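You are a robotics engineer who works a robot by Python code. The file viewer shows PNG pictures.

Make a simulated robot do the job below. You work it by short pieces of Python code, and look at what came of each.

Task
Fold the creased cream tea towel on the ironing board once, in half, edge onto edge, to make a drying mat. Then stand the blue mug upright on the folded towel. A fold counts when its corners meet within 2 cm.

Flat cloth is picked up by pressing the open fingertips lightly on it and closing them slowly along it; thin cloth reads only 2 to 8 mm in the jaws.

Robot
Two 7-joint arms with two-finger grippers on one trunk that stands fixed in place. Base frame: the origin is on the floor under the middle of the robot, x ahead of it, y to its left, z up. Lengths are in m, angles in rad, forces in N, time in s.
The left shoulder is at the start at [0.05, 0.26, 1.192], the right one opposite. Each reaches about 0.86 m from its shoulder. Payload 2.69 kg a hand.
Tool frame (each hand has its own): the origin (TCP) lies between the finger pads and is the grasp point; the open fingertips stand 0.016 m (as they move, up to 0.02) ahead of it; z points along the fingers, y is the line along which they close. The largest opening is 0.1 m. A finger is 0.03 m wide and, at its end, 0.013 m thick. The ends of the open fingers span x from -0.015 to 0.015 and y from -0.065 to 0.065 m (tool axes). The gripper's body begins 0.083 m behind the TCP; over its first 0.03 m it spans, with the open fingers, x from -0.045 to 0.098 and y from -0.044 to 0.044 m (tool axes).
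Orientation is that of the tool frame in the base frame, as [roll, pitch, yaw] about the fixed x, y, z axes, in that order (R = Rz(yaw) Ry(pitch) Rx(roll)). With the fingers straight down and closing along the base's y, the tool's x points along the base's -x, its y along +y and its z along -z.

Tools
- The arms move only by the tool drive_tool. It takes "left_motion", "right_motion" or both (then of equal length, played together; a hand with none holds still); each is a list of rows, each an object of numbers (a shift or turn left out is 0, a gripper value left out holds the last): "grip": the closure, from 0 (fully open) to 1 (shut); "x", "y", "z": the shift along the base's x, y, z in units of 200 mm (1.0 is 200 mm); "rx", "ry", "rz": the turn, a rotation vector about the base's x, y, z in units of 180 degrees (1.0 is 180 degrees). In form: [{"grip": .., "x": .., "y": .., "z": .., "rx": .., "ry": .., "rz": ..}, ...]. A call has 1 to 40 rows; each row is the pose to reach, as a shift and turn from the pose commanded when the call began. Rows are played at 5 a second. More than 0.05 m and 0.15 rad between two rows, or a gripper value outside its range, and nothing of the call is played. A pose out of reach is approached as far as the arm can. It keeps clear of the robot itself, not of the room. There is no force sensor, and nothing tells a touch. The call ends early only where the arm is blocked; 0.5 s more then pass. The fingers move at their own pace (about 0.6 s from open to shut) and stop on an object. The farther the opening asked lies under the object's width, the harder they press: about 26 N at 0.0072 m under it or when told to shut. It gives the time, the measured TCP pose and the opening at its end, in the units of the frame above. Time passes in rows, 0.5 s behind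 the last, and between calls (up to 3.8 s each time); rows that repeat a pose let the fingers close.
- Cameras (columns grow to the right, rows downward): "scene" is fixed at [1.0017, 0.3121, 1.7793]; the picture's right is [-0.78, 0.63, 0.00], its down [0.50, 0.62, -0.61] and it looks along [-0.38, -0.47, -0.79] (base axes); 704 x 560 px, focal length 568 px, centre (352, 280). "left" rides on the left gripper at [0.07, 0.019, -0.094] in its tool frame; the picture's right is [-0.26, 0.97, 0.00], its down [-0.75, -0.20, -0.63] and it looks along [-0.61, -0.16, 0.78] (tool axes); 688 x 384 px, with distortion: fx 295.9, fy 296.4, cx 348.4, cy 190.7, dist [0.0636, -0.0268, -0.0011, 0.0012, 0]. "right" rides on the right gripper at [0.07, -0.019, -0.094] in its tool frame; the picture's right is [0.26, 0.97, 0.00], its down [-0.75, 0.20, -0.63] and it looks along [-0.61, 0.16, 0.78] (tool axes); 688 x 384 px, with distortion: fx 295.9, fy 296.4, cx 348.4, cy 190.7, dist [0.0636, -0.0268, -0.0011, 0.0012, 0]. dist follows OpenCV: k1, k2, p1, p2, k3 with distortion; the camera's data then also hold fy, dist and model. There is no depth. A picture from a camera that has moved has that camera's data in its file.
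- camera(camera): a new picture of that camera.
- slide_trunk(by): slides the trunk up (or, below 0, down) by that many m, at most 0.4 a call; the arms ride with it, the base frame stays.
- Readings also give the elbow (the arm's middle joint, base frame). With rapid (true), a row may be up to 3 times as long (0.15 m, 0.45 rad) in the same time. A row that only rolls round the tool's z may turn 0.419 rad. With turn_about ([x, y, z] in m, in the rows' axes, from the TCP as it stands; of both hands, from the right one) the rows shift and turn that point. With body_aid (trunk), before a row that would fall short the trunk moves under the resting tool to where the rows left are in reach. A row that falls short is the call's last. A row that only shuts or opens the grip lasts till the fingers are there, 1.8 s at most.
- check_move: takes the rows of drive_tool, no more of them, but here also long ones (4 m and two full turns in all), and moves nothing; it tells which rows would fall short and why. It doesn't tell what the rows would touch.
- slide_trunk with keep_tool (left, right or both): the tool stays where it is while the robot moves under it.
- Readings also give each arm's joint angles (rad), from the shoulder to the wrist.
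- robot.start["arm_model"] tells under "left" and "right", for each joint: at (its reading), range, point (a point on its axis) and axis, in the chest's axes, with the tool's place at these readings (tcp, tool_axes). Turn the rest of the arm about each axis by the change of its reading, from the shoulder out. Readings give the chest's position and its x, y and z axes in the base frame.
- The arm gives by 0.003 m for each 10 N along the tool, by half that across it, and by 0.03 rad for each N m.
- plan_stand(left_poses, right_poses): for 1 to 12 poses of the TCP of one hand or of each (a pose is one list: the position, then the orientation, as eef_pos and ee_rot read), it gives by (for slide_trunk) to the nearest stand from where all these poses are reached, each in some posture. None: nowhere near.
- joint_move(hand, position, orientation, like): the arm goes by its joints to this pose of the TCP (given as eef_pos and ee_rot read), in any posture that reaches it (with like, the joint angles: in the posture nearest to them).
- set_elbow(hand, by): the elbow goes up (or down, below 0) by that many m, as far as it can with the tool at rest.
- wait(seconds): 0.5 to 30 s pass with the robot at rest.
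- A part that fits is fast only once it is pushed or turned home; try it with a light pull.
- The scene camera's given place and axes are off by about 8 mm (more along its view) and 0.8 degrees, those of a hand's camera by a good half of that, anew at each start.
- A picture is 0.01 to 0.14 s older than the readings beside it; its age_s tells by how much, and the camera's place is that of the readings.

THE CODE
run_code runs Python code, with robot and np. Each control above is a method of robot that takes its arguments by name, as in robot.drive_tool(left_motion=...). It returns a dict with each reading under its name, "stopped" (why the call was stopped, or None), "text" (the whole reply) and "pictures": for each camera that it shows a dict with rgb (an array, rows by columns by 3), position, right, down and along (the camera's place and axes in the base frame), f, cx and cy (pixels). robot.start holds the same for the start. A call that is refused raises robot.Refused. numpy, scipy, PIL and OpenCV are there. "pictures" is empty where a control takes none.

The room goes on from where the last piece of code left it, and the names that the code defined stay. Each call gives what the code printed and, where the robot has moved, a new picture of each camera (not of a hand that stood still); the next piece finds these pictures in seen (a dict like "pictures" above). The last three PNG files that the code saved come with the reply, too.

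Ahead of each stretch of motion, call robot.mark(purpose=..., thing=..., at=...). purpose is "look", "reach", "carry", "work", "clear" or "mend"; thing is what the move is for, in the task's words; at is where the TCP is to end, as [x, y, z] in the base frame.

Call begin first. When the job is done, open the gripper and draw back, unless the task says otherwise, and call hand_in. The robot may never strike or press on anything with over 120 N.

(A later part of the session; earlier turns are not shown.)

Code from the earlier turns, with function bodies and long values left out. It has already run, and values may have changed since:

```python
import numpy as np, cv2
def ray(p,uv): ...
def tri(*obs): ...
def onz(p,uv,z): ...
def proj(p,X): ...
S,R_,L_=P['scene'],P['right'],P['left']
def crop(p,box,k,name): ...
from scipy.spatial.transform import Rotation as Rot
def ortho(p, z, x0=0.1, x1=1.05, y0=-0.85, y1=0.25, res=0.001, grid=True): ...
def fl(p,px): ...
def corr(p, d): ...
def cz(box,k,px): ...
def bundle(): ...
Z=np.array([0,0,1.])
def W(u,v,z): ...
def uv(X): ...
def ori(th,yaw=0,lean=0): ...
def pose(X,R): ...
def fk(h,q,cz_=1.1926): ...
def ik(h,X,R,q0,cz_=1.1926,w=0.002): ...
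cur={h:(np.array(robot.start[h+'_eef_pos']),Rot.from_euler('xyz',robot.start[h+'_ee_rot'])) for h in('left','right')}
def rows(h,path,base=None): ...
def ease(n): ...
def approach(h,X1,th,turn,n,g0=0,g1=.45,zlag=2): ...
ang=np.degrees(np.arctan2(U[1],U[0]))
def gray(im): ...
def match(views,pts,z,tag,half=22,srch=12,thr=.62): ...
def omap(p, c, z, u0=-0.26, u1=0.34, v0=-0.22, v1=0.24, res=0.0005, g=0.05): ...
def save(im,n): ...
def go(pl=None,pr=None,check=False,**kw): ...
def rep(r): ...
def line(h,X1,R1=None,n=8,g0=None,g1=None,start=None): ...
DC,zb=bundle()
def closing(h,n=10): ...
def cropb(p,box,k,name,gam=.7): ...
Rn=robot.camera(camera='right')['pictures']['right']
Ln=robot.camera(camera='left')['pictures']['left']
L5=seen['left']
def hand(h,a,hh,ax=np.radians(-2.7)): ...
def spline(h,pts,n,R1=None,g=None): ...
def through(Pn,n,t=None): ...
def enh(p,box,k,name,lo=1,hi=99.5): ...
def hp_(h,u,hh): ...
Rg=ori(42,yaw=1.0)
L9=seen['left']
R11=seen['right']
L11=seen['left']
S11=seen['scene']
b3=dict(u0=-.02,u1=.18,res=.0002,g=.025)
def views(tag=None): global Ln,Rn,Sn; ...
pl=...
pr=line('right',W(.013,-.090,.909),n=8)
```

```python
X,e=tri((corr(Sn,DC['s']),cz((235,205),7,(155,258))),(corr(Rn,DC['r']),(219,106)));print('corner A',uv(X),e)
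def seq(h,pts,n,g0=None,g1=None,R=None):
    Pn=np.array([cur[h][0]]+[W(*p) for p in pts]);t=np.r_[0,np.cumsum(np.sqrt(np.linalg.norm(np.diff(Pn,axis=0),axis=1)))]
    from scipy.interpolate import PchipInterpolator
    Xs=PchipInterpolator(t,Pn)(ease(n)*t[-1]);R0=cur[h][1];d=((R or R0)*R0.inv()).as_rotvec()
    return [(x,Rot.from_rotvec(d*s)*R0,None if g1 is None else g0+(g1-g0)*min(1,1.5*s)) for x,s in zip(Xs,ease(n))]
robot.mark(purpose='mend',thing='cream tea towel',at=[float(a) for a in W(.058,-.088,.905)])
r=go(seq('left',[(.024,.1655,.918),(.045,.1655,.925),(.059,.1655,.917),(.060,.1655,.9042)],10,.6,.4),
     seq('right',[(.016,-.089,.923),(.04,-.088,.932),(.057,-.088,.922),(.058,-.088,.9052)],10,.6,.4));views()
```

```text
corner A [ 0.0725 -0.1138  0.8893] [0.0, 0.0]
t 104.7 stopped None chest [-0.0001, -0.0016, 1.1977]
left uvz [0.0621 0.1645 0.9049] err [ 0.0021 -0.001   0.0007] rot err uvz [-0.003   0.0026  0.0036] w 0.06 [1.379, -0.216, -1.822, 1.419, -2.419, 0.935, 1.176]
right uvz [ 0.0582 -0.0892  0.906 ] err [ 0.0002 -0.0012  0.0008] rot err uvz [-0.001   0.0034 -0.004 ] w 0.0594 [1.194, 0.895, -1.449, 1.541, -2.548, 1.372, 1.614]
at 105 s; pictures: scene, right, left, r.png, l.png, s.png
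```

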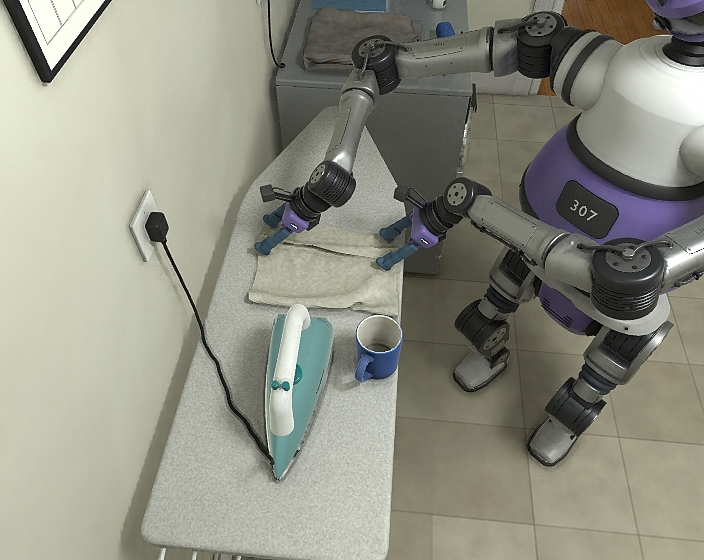

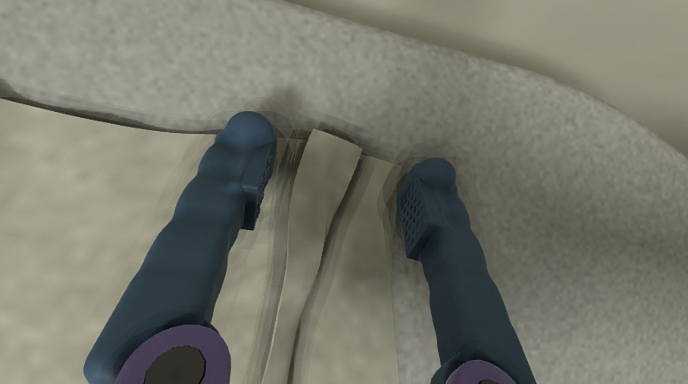

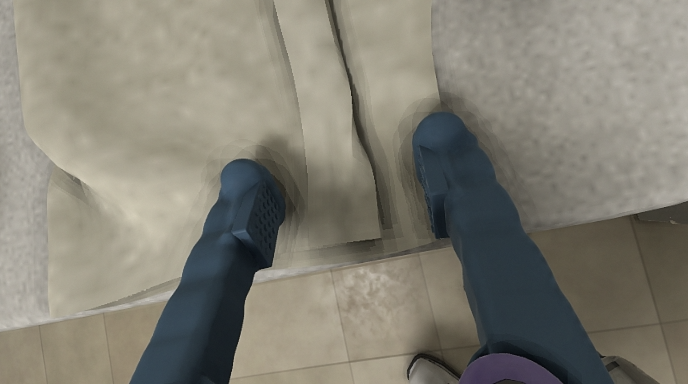

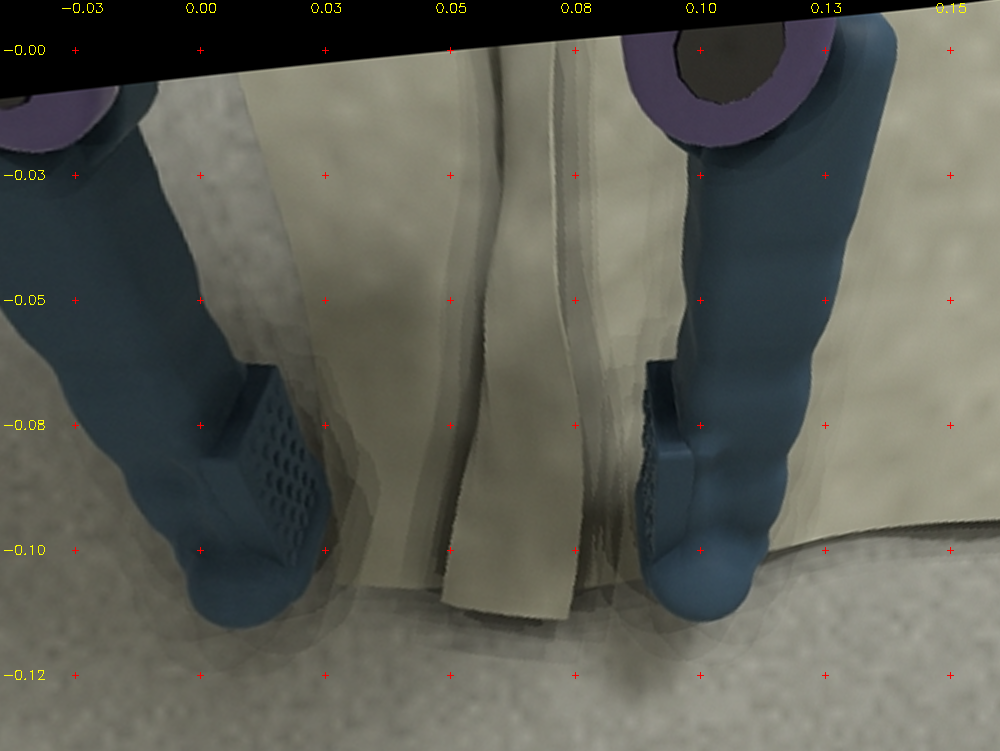

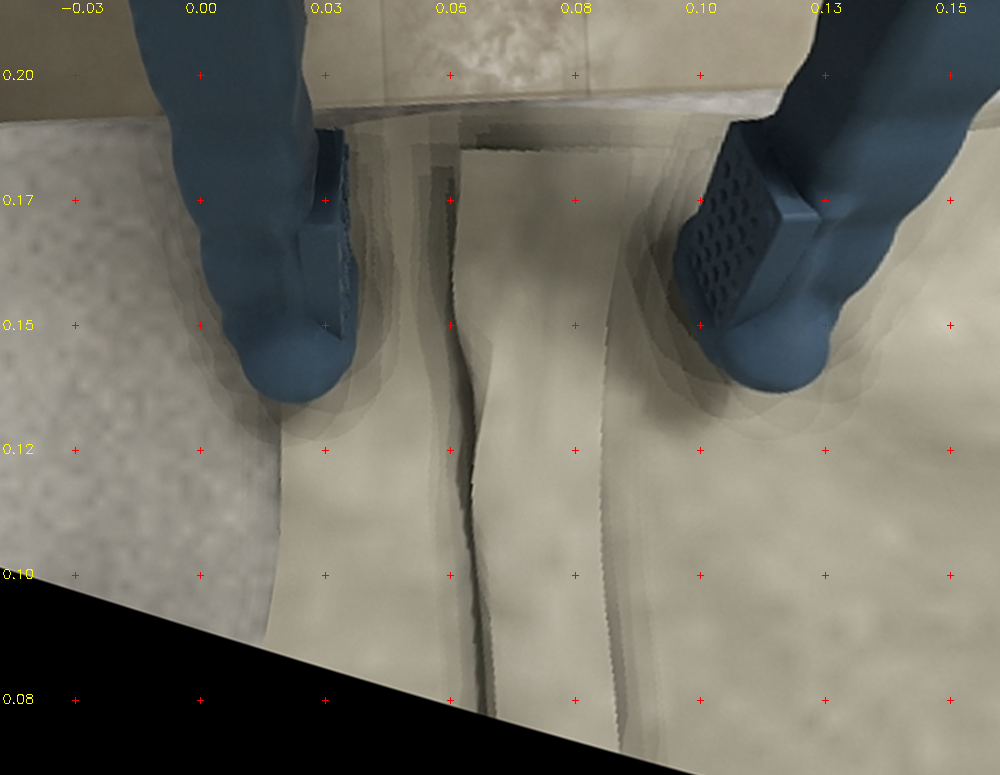

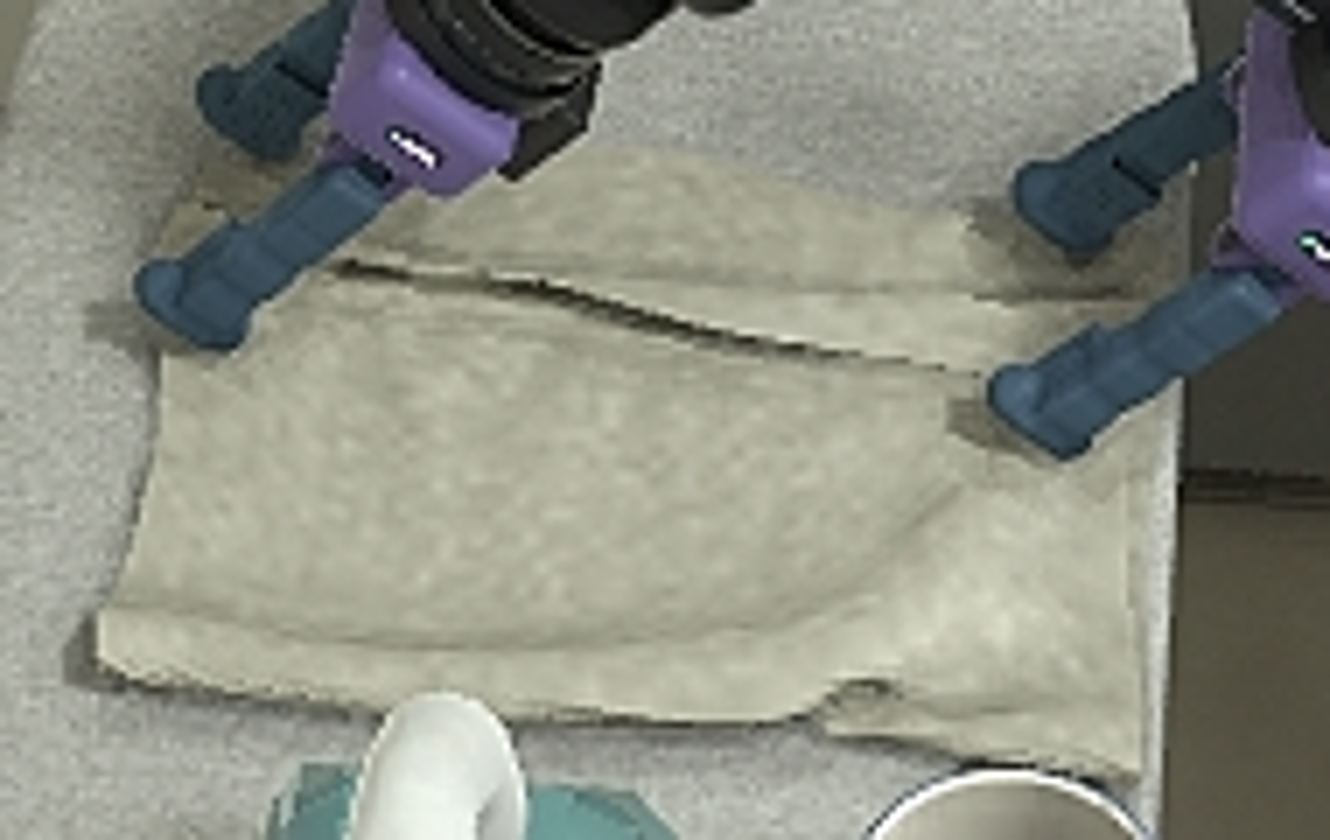

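```python
pl=[(W(u,.1655,z),Rg,None) for u,z in((.056,.9033),(.051,.9033),(.047,.9033),(.044,.904),(.042,.907),(.040,.910),(.038,.913),(.035,.916))]
pr=[(W(u,-.088,z),Rg,None) for u,z in((.054,.9042),(.049,.904),(.045,.904),(.042,.9045),(.040,.907),(.038,.9095),(.036,.912),(.033,.914))]
robot.mark(purpose='mend',thing='cream tea towel',at=[float(a) for a in W(.033,-.088,.914)])
r=go(pl,pr);views()
```

```text
t 106.7 stopped None chest [-0.0002, -0.0017, 1.1977]
left uvz [0.0341 0.1641 0.9168] err [-0.0009 -0.0014  0.0008] rot err uvz [-0.003   0.0011  0.005 ] w 0.06 [1.382, -0.269, -1.801, 1.417, -2.417, 0.988, 1.196]
right uvz [ 0.0341 -0.089   0.9144] err [ 0.0011 -0.001   0.0004] rot err uvz [-0.001   0.0019 -0.0027] w 0.0594 [1.187, 0.97, -1.44, 1.62, -2.543, 1.375, 1.613]
at 107 s; pictures: scene, right, left, r.png, l.png, s.png
```

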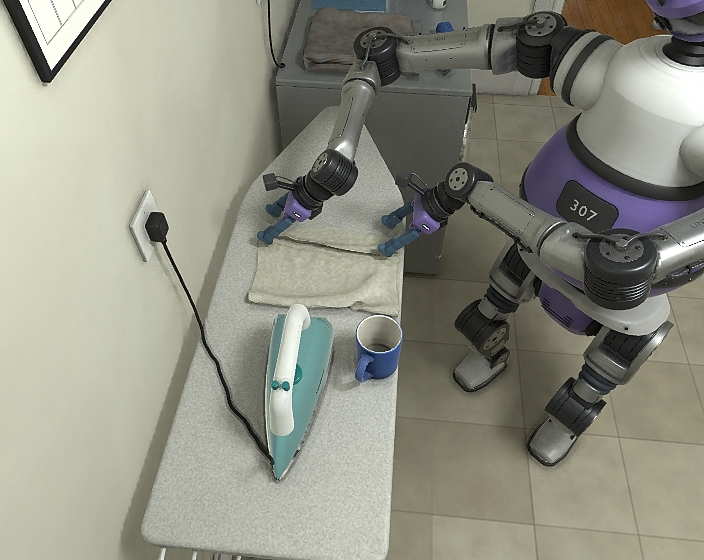

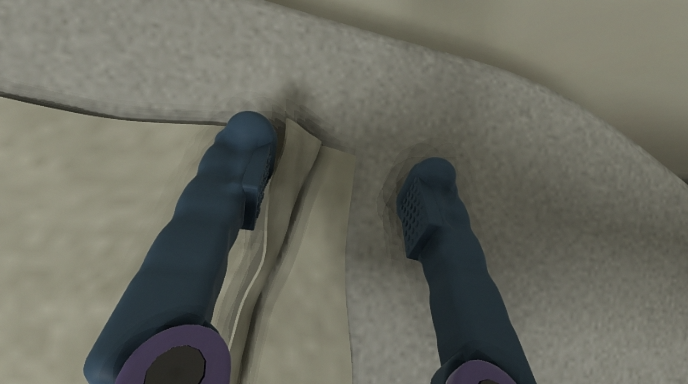

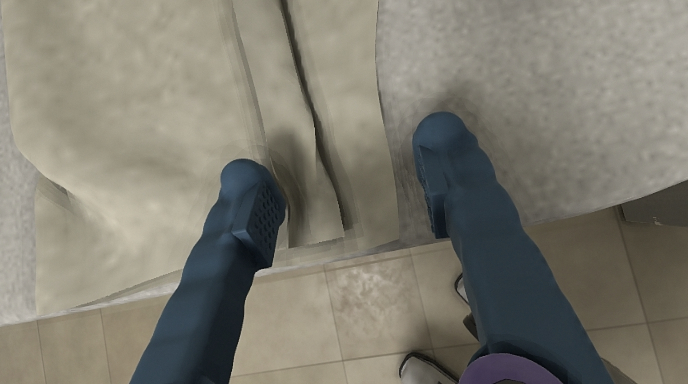

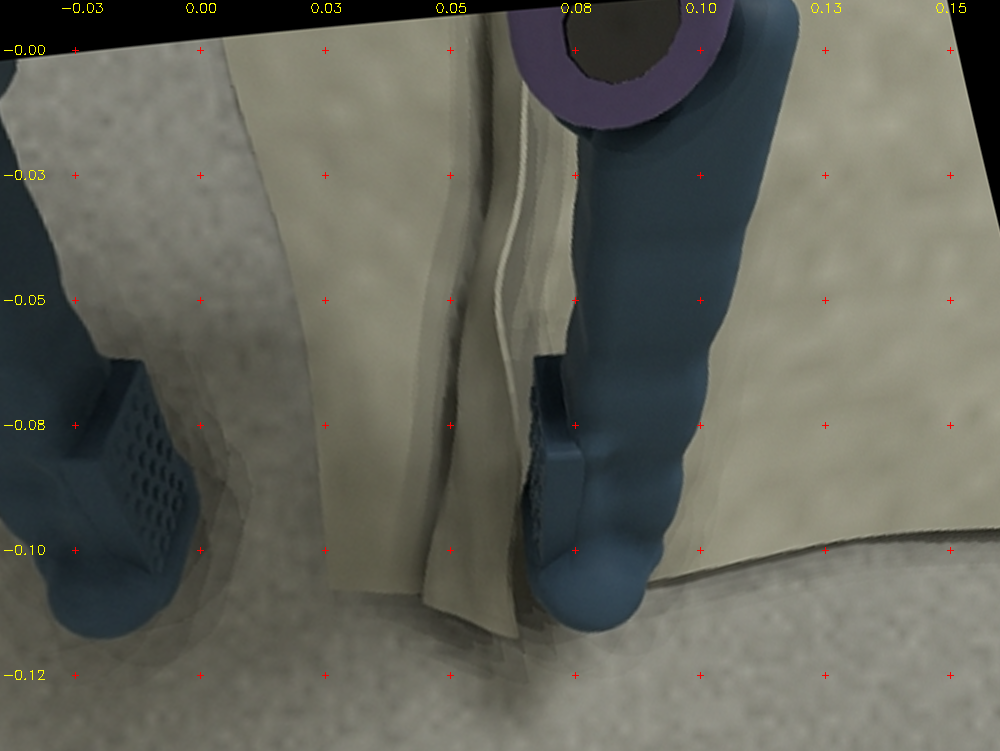

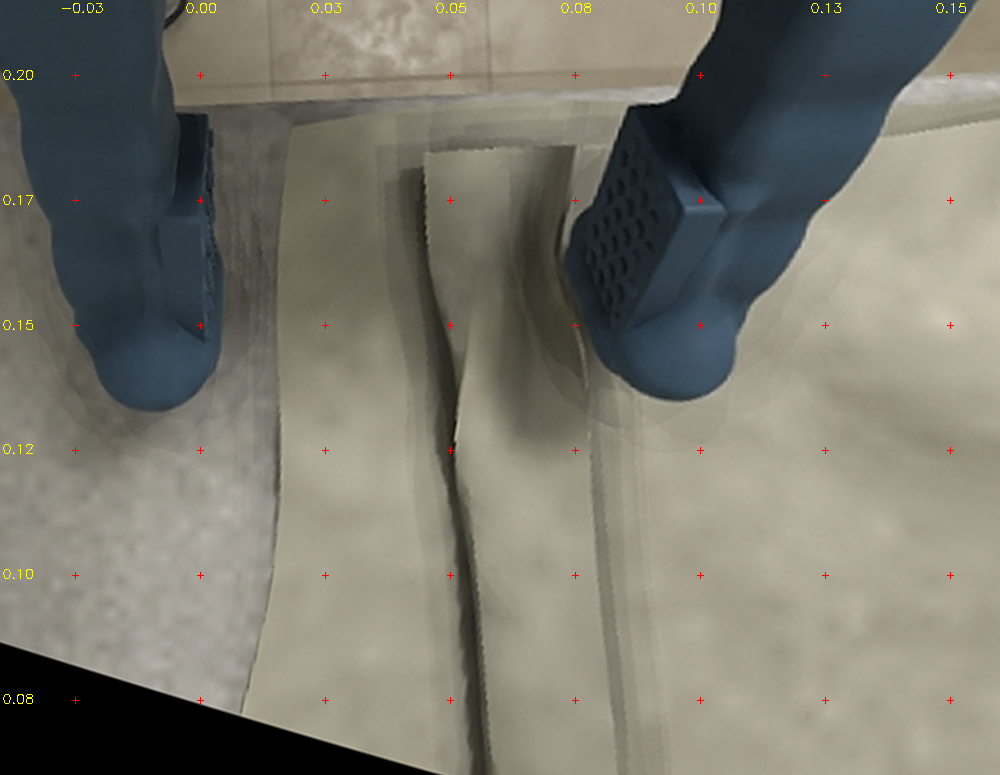

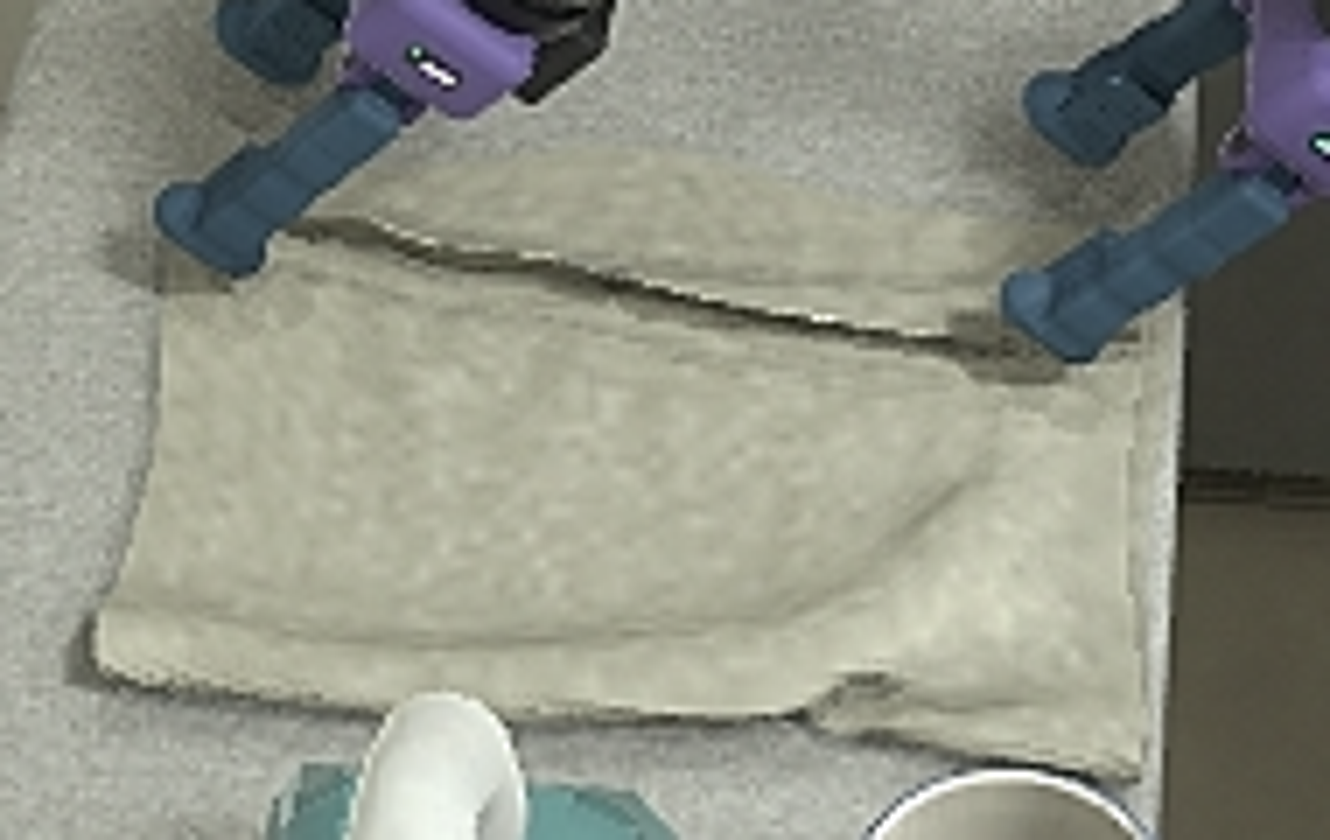

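```python
pl=[(W(u,.1655,z),Rg,None) for u,z in((.032,.9185),(.028,.921),(.023,.9225),(.017,.9225),(.010,.9215),(.003,.9195),(-.004,.917),(-.010,.914))]
pr=[(W(u,-.088,z),Rg,None) for u,z in((.030,.916),(.026,.918),(.021,.919),(.015,.919),(.009,.918),(.003,.9165),(-.003,.9145),(-.008,.913))]
tx=robot.check_move(left_motion=rows('left',pl),right_motion=rows('right',pr))['text'];print(tx)
if tx.startswith('every'):
    robot.mark(purpose='mend',thing='cream tea towel',at=[float(a) for a in W(-.008,-.088,.913)])
    r=go(pl,pr);views()
```

```text
every row is in reach
t 108.8 stopped None chest [-0.0001, -0.0015, 1.1977]
left uvz [-0.0097  0.1662  0.9156] err [0.0003 0.0007 0.0016] rot err uvz [-0.003   0.0011  0.005 ] w 0.06 [1.356, -0.368, -1.803, 1.382, -2.443, 1.042, 1.243]
right uvz [-0.0073 -0.0892  0.913 ] err [ 0.0007 -0.0012  0.    ] rot err uvz [-0.001   0.0034 -0.004 ] w 0.0594 [1.157, 1.093, -1.433, 1.719, -2.545, 1.346, 1.614]
at 109 s; pictures: scene, right, left, r.png, l.png, s.png
```

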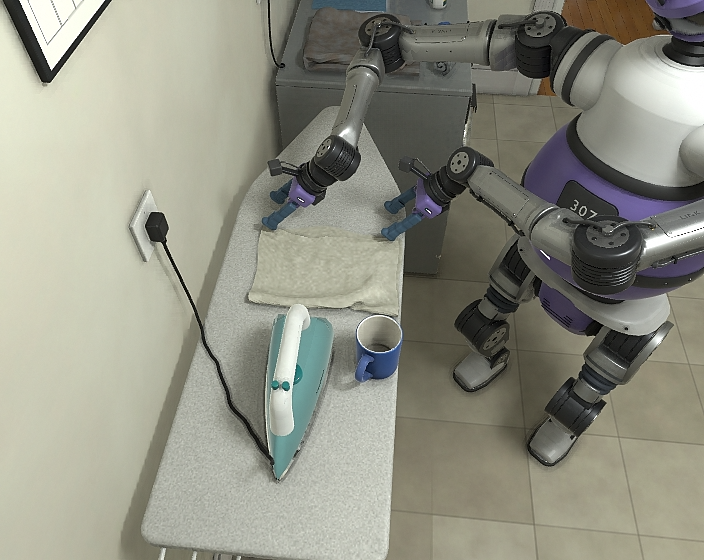

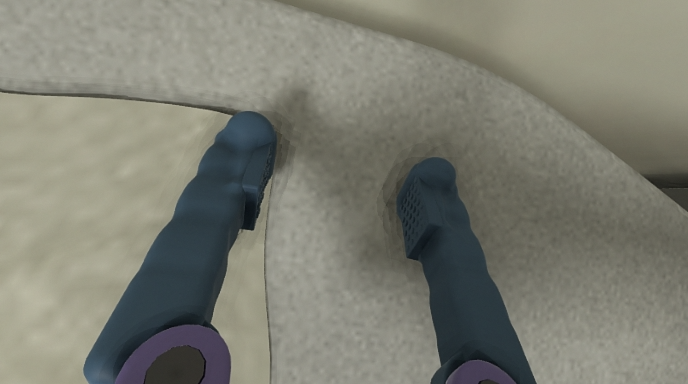

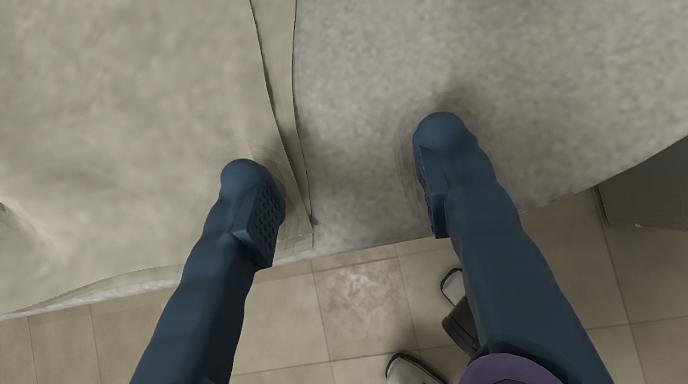

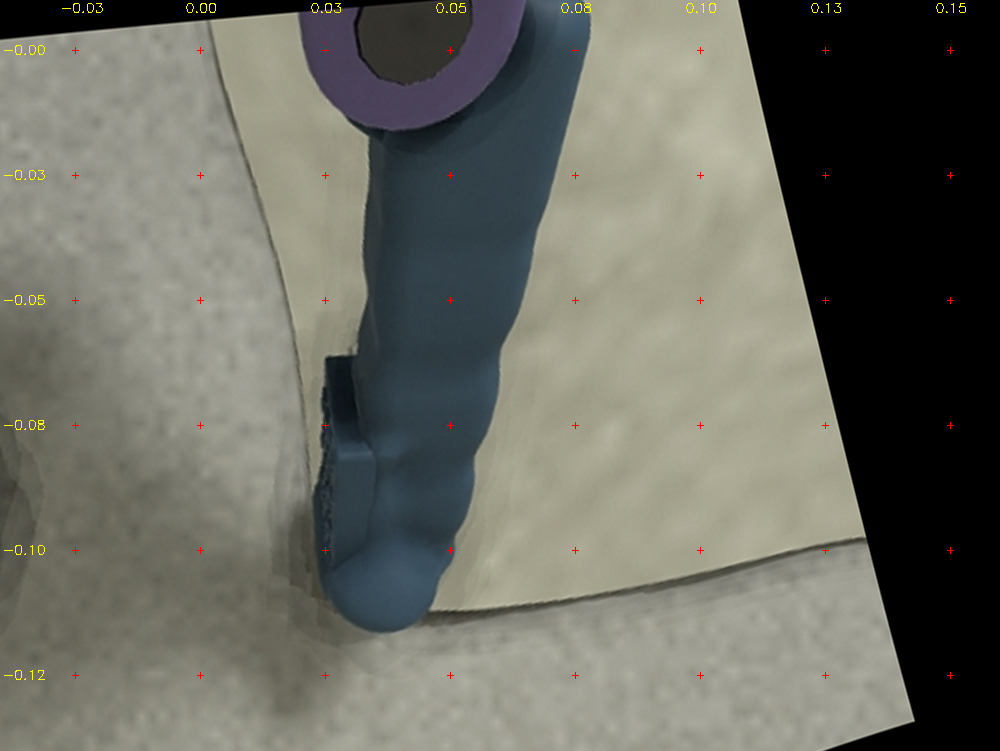

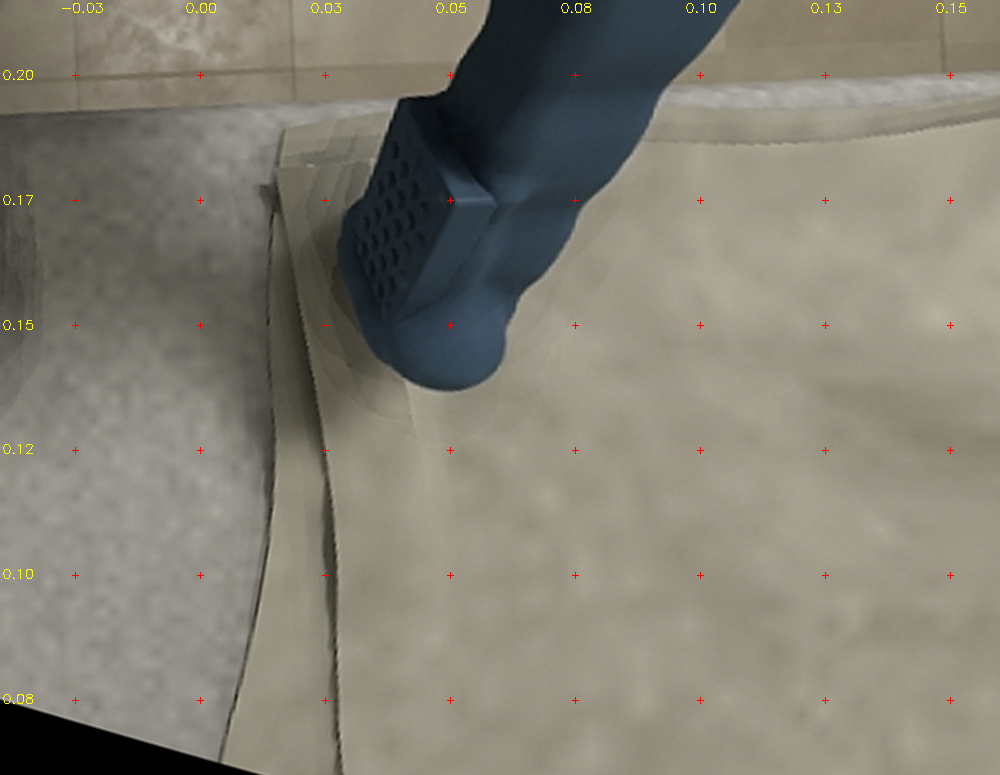

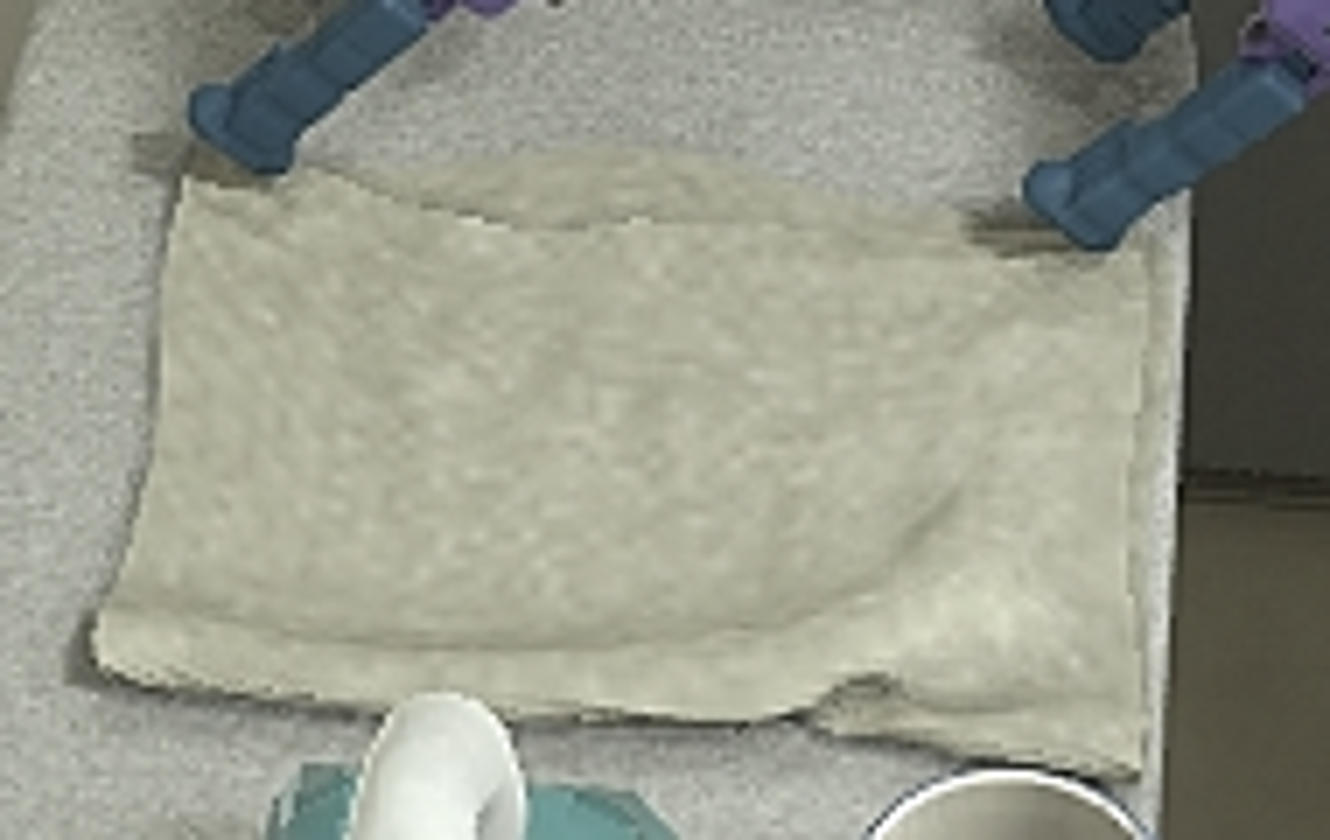

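```python
bm=dict(u0=.24,u1=.42,v0=.09,v1=.25,res=.0003,g=.025)
ims=[omap(p,c,.976,**bm) for p,c in((S,'s'),(L9,'l'),(L5,'l'),(L_,'l'))]
save(np.vstack([np.hstack(ims[:2]),np.hstack(ims[2:])]),'s')
```

```text
at 109 s; pictures: s.png
```

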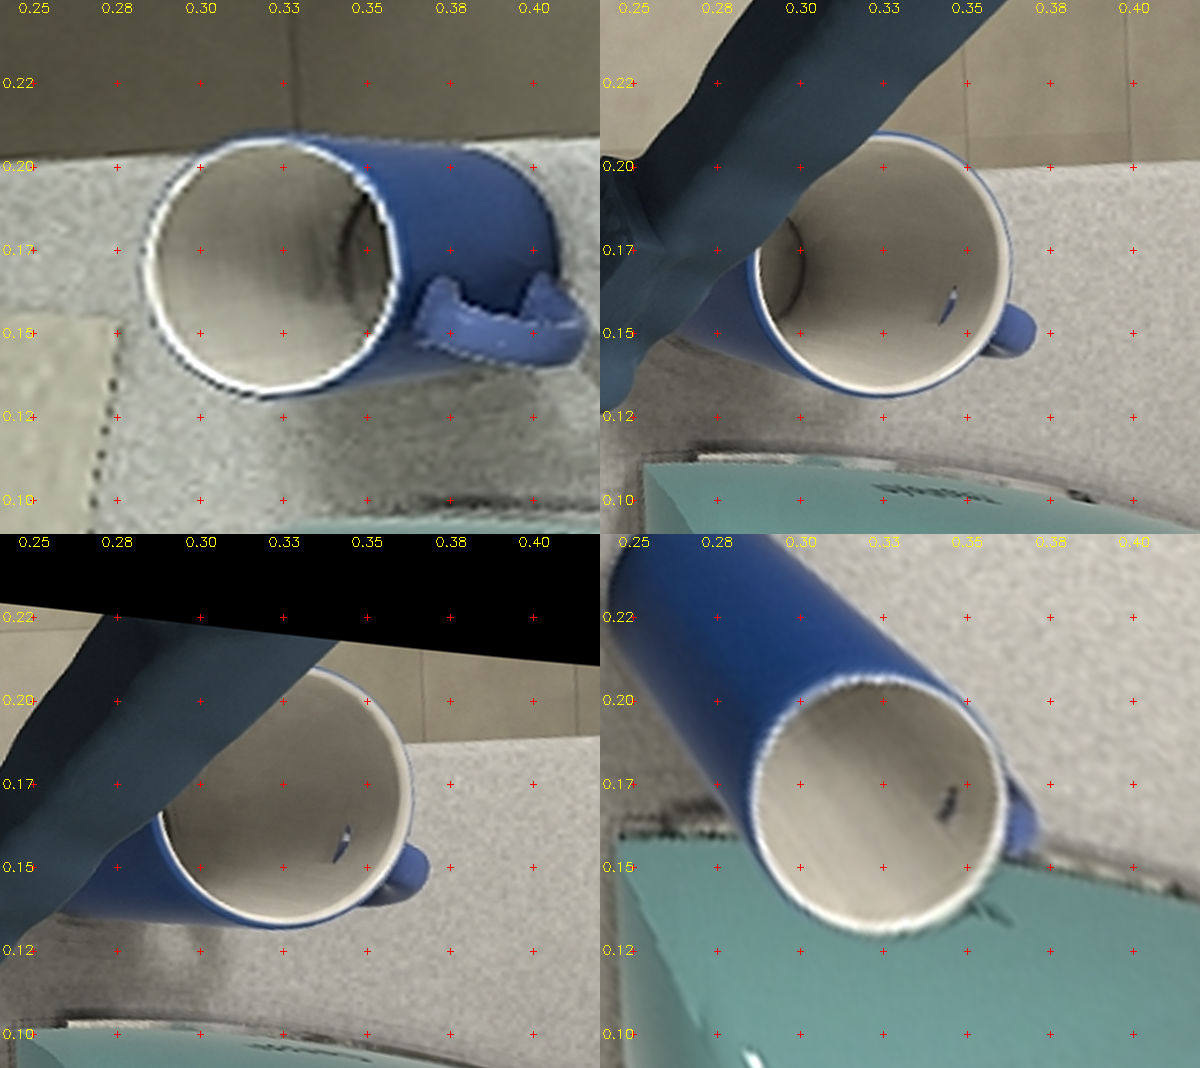

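```python
Rm_=ori(0,yaw=15+90-ang);print(Rm_.as_matrix())
dm=(Rm_*Rg.inv()).as_rotvec();Rmid=Rot.from_rotvec(dm*.3)*Rg
XL=uv(np.array([.42,.08,1.09]));print(XL)
pl=seq('left',[(-.005,.175,.95),(.08,.28,1.04),tuple(XL)],14,.4,0)
pr=seq('right',[(-.004,-.087,.945),(.04,-.065,1.0),(.10,-.02,1.04)],14,.4,0,R=Rmid)
pr=[(x,Rot.from_rotvec(dm*.3*max(0,(i-2)/11))*Rg,g) for i,(x,R,g) in enumerate(pr)]
print(max(np.linalg.norm(a[0]-b[0]) for a,b in zip(pl,pl[1:])))
mugT=W(.323,.170,.956)
tx=robot.check_move(left_motion=rows('left',pl+[pl[-1]]*3),right_motion=rows('right',pr+[(mugT+.08*Z,Rm_,0),(mugT,Rm_,0),(W(.112,.025,.96),Rm_,0)]))['text'];print(tx)
```

```text
[[ 0.9659  0.2588  0.    ]
 [ 0.2588 -0.9659  0.    ]
 [ 0.      0.     -1.    ]]
[0.261  0.4166 1.09  ]
0.045299831440243944
every row is in reach
at 109 s; pictures: scene
```

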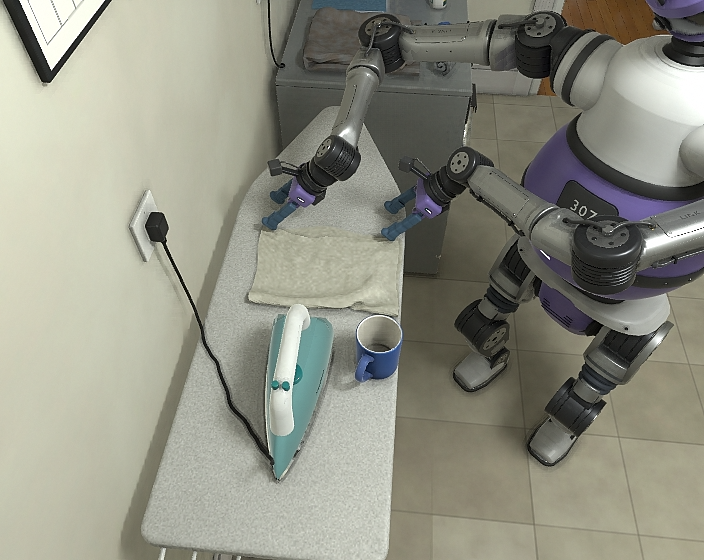

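```python
robot.mark(purpose='clear',thing='cream tea towel',at=[float(a) for a in pr[-1][0]])
r=go(pl,pr)
```

```text
t 112.1 stopped None chest [0.0004, -0.0001, 1.205]
left uvz [0.2577 0.4135 1.0905] err [-0.0033 -0.0031  0.0005] rot err uvz [-0.006   0.0003 -0.0004] w 0.0998 [1.646, 0.845, -1.51, 2.344, -1.963, 1.066, 0.812]
right uvz [ 0.0988 -0.021   1.0421] err [-0.0012 -0.001   0.0021] rot err uvz [ 0.0028 -0.0028 -0.0016] w 0.1001 [1.424, 0.873, -1.332, 1.676, -2.171, 1.614, 1.211]
at 112 s; pictures: scene, right, left
```

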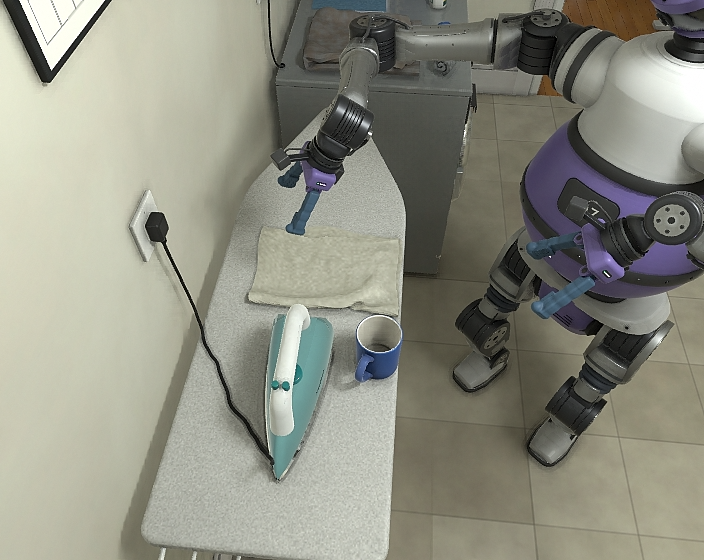

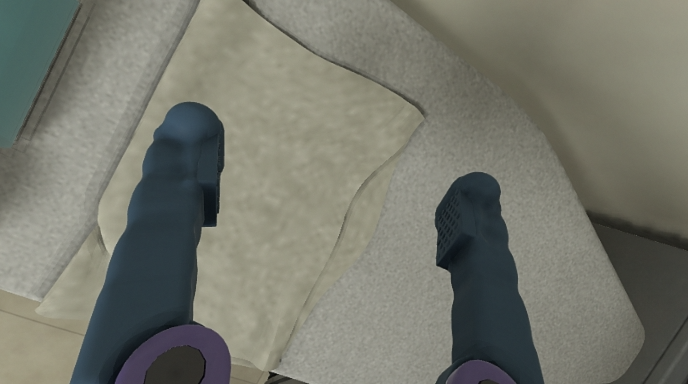

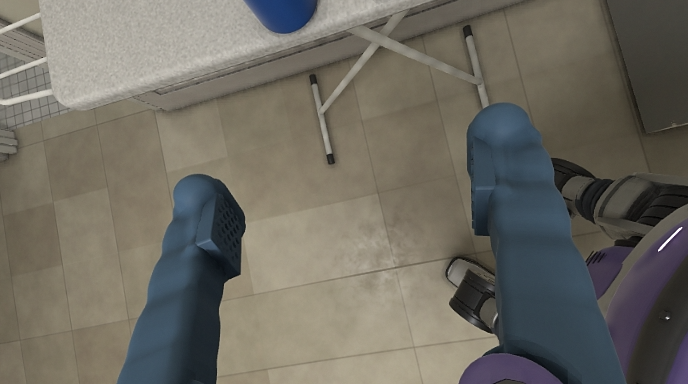

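```python
Rn=robot.camera(camera='right')['pictures']['right'];Sn=robot.camera(camera='scene')['pictures']['scene']
R12,S12=Rn,Sn
save(omap(Rn,'r',zb+.002,u0=-.04,u1=.28,v0=-.16,v1=.12,res=.0003,g=.025),'r');save(omap(Sn,'s',zb+.002,u0=-.04,u1=.3,v0=-.16,v1=.22,res=.0004,g=.025),'s')
```

```text
at 112 s; pictures: r.png, s.png
```

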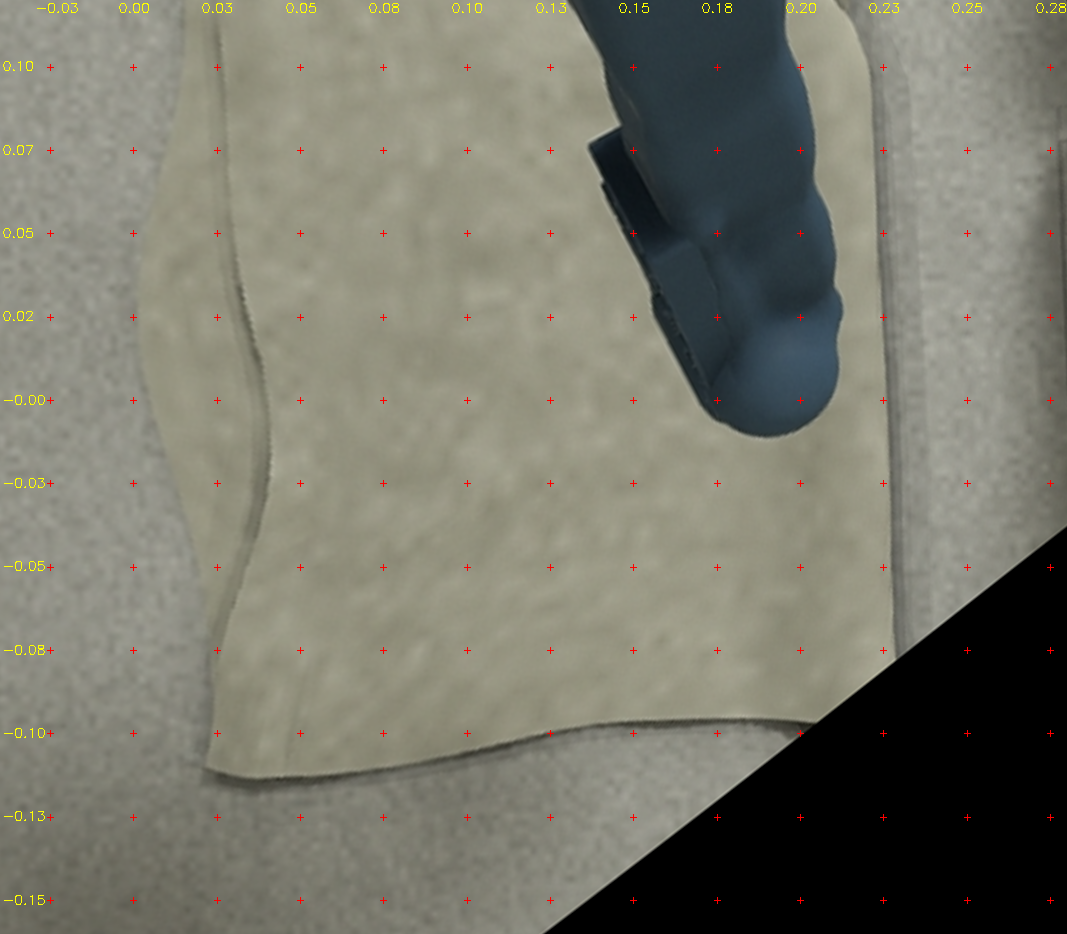

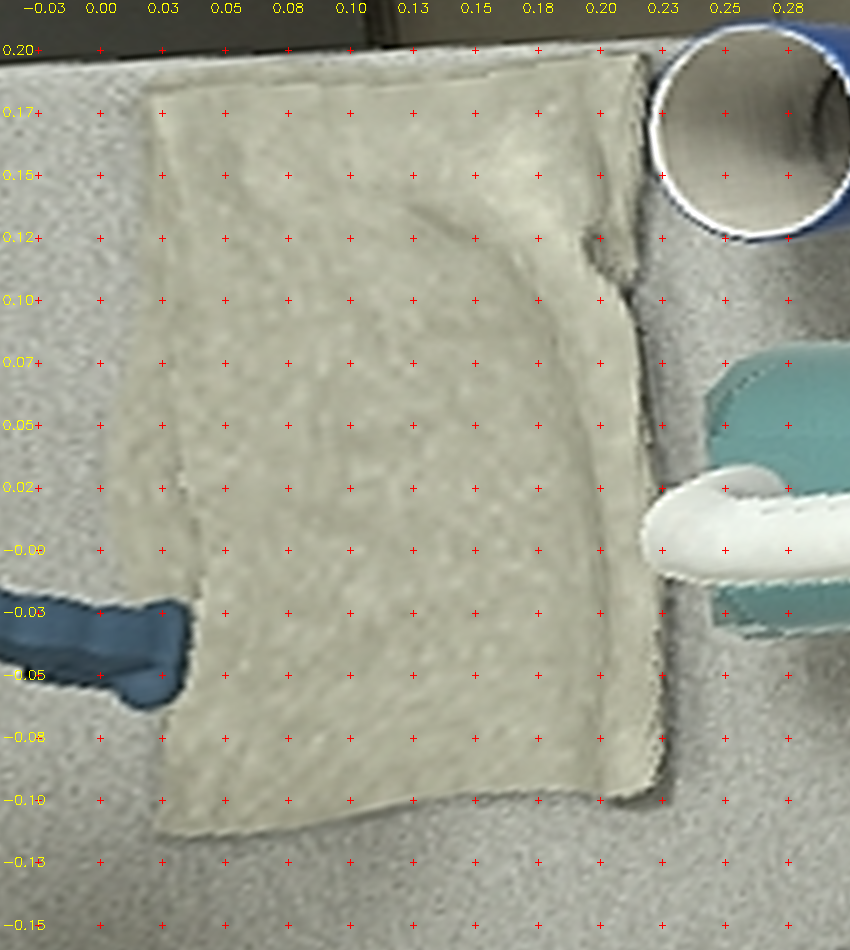

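```python
robot.mark(purpose='reach',thing='blue mug',at=[float(a) for a in mugT])
pr=seq('right',[(.21,.085,1.06),(.305,.16,1.045),(.323,.170,1.012)],14,R=Rm_)
R0=cur['right'][1];d=(Rm_*R0.inv()).as_rotvec()
pr=[(x,Rot.from_rotvec(d*min(1,s*1.08))*R0,None) for (x,R,g),s in zip(pr,ease(14))]
r=go(None,pr)
Rn=robot.camera(camera='right')['pictures']['right']
save(omap(Rn,'r',.976,u0=.22,u1=.42,v0=.08,v1=.26,res=.00025,g=.025),'r')
```

```text
t 115.3 stopped None chest [0.0004, -0.0, 1.205]
left uvz [0.2587 0.4155 1.0914] err [-0.0023 -0.001   0.0014] rot err uvz [-0.005  -0.0005  0.0004] w 0.0998 [1.646, 0.846, -1.51, 2.344, -1.962, 1.068, 0.812]
right uvz [0.3231 0.17   1.0132] err [ 0.0001 -0.      0.0012] rot err uvz [-0.0005  0.0003 -0.0028] w 0.1001 [1.494, 0.04, -1.318, 0.78, -1.805, 1.689, 0.456]
at 115 s; pictures: scene, right, r.png
```

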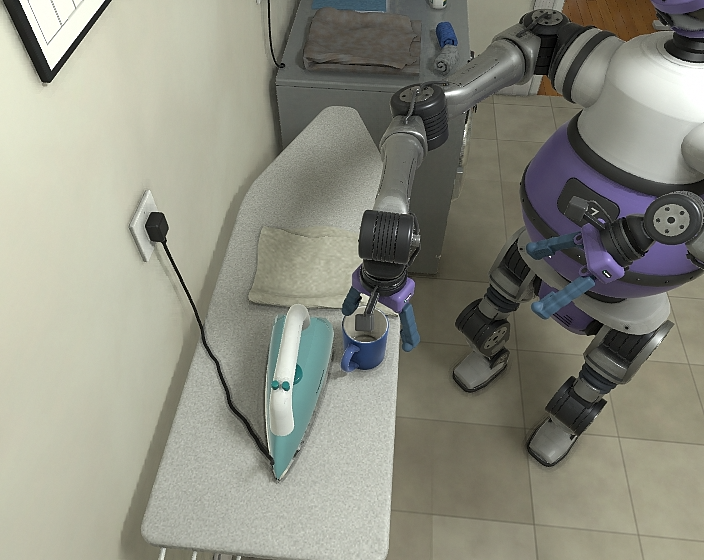

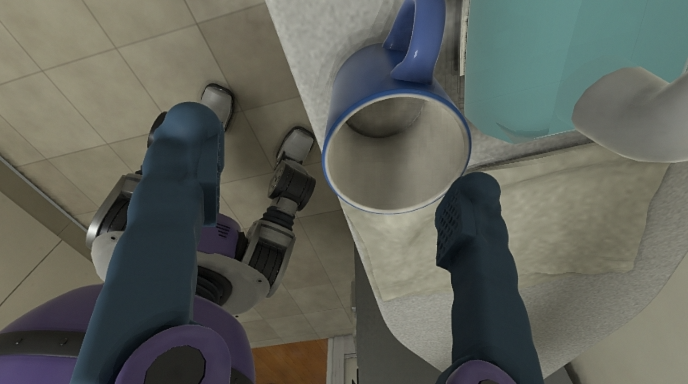

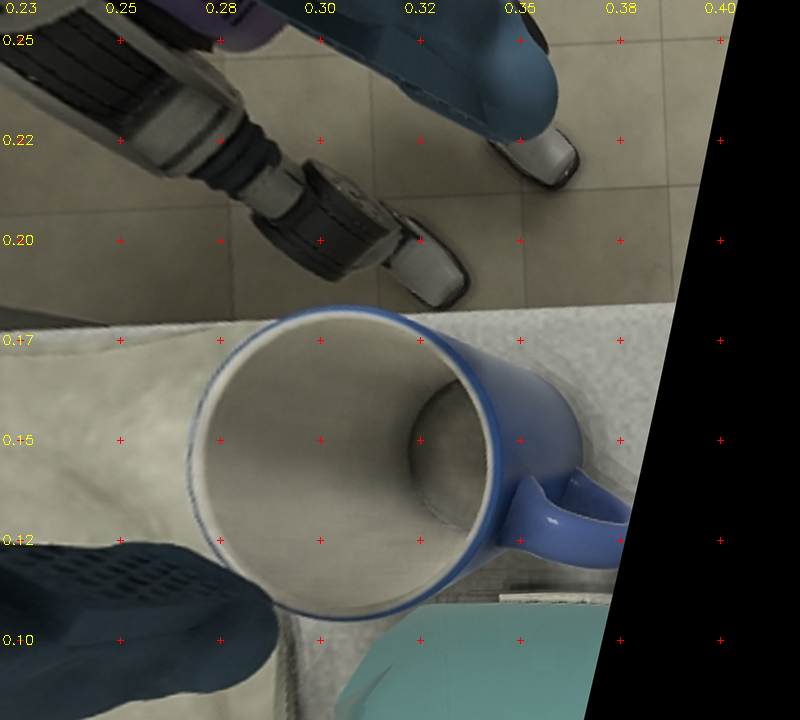

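```python
R13=Rn;S13=robot.camera(camera='scene')['pictures']['scene'];L13=robot.camera(camera='left')['pictures']['left'];R13b=robot.camera(camera='right')['pictures']['right']
a=np.hstack([S12['rgb'][210:500,230:430],S13['rgb'][210:500,230:430]])
save(cv2.resize(a,None,fx=3,fy=3,interpolation=cv2.INTER_CUBIC),'s')
bm=dict(u0=.22,u1=.42,v0=.08,v1=.26,res=.0004,g=.025)
save(np.hstack([omap(R13b,'r',.976,**bm),omap(S13,'s',.976,**bm)]),'r');save(L13['rgb'],'l')
print(np.abs(R13b['rgb'].astype(int)-R13['rgb']).mean())
```

```text
3.4532764050387597
at 115 s; pictures: s.png, r.png, l.png
```

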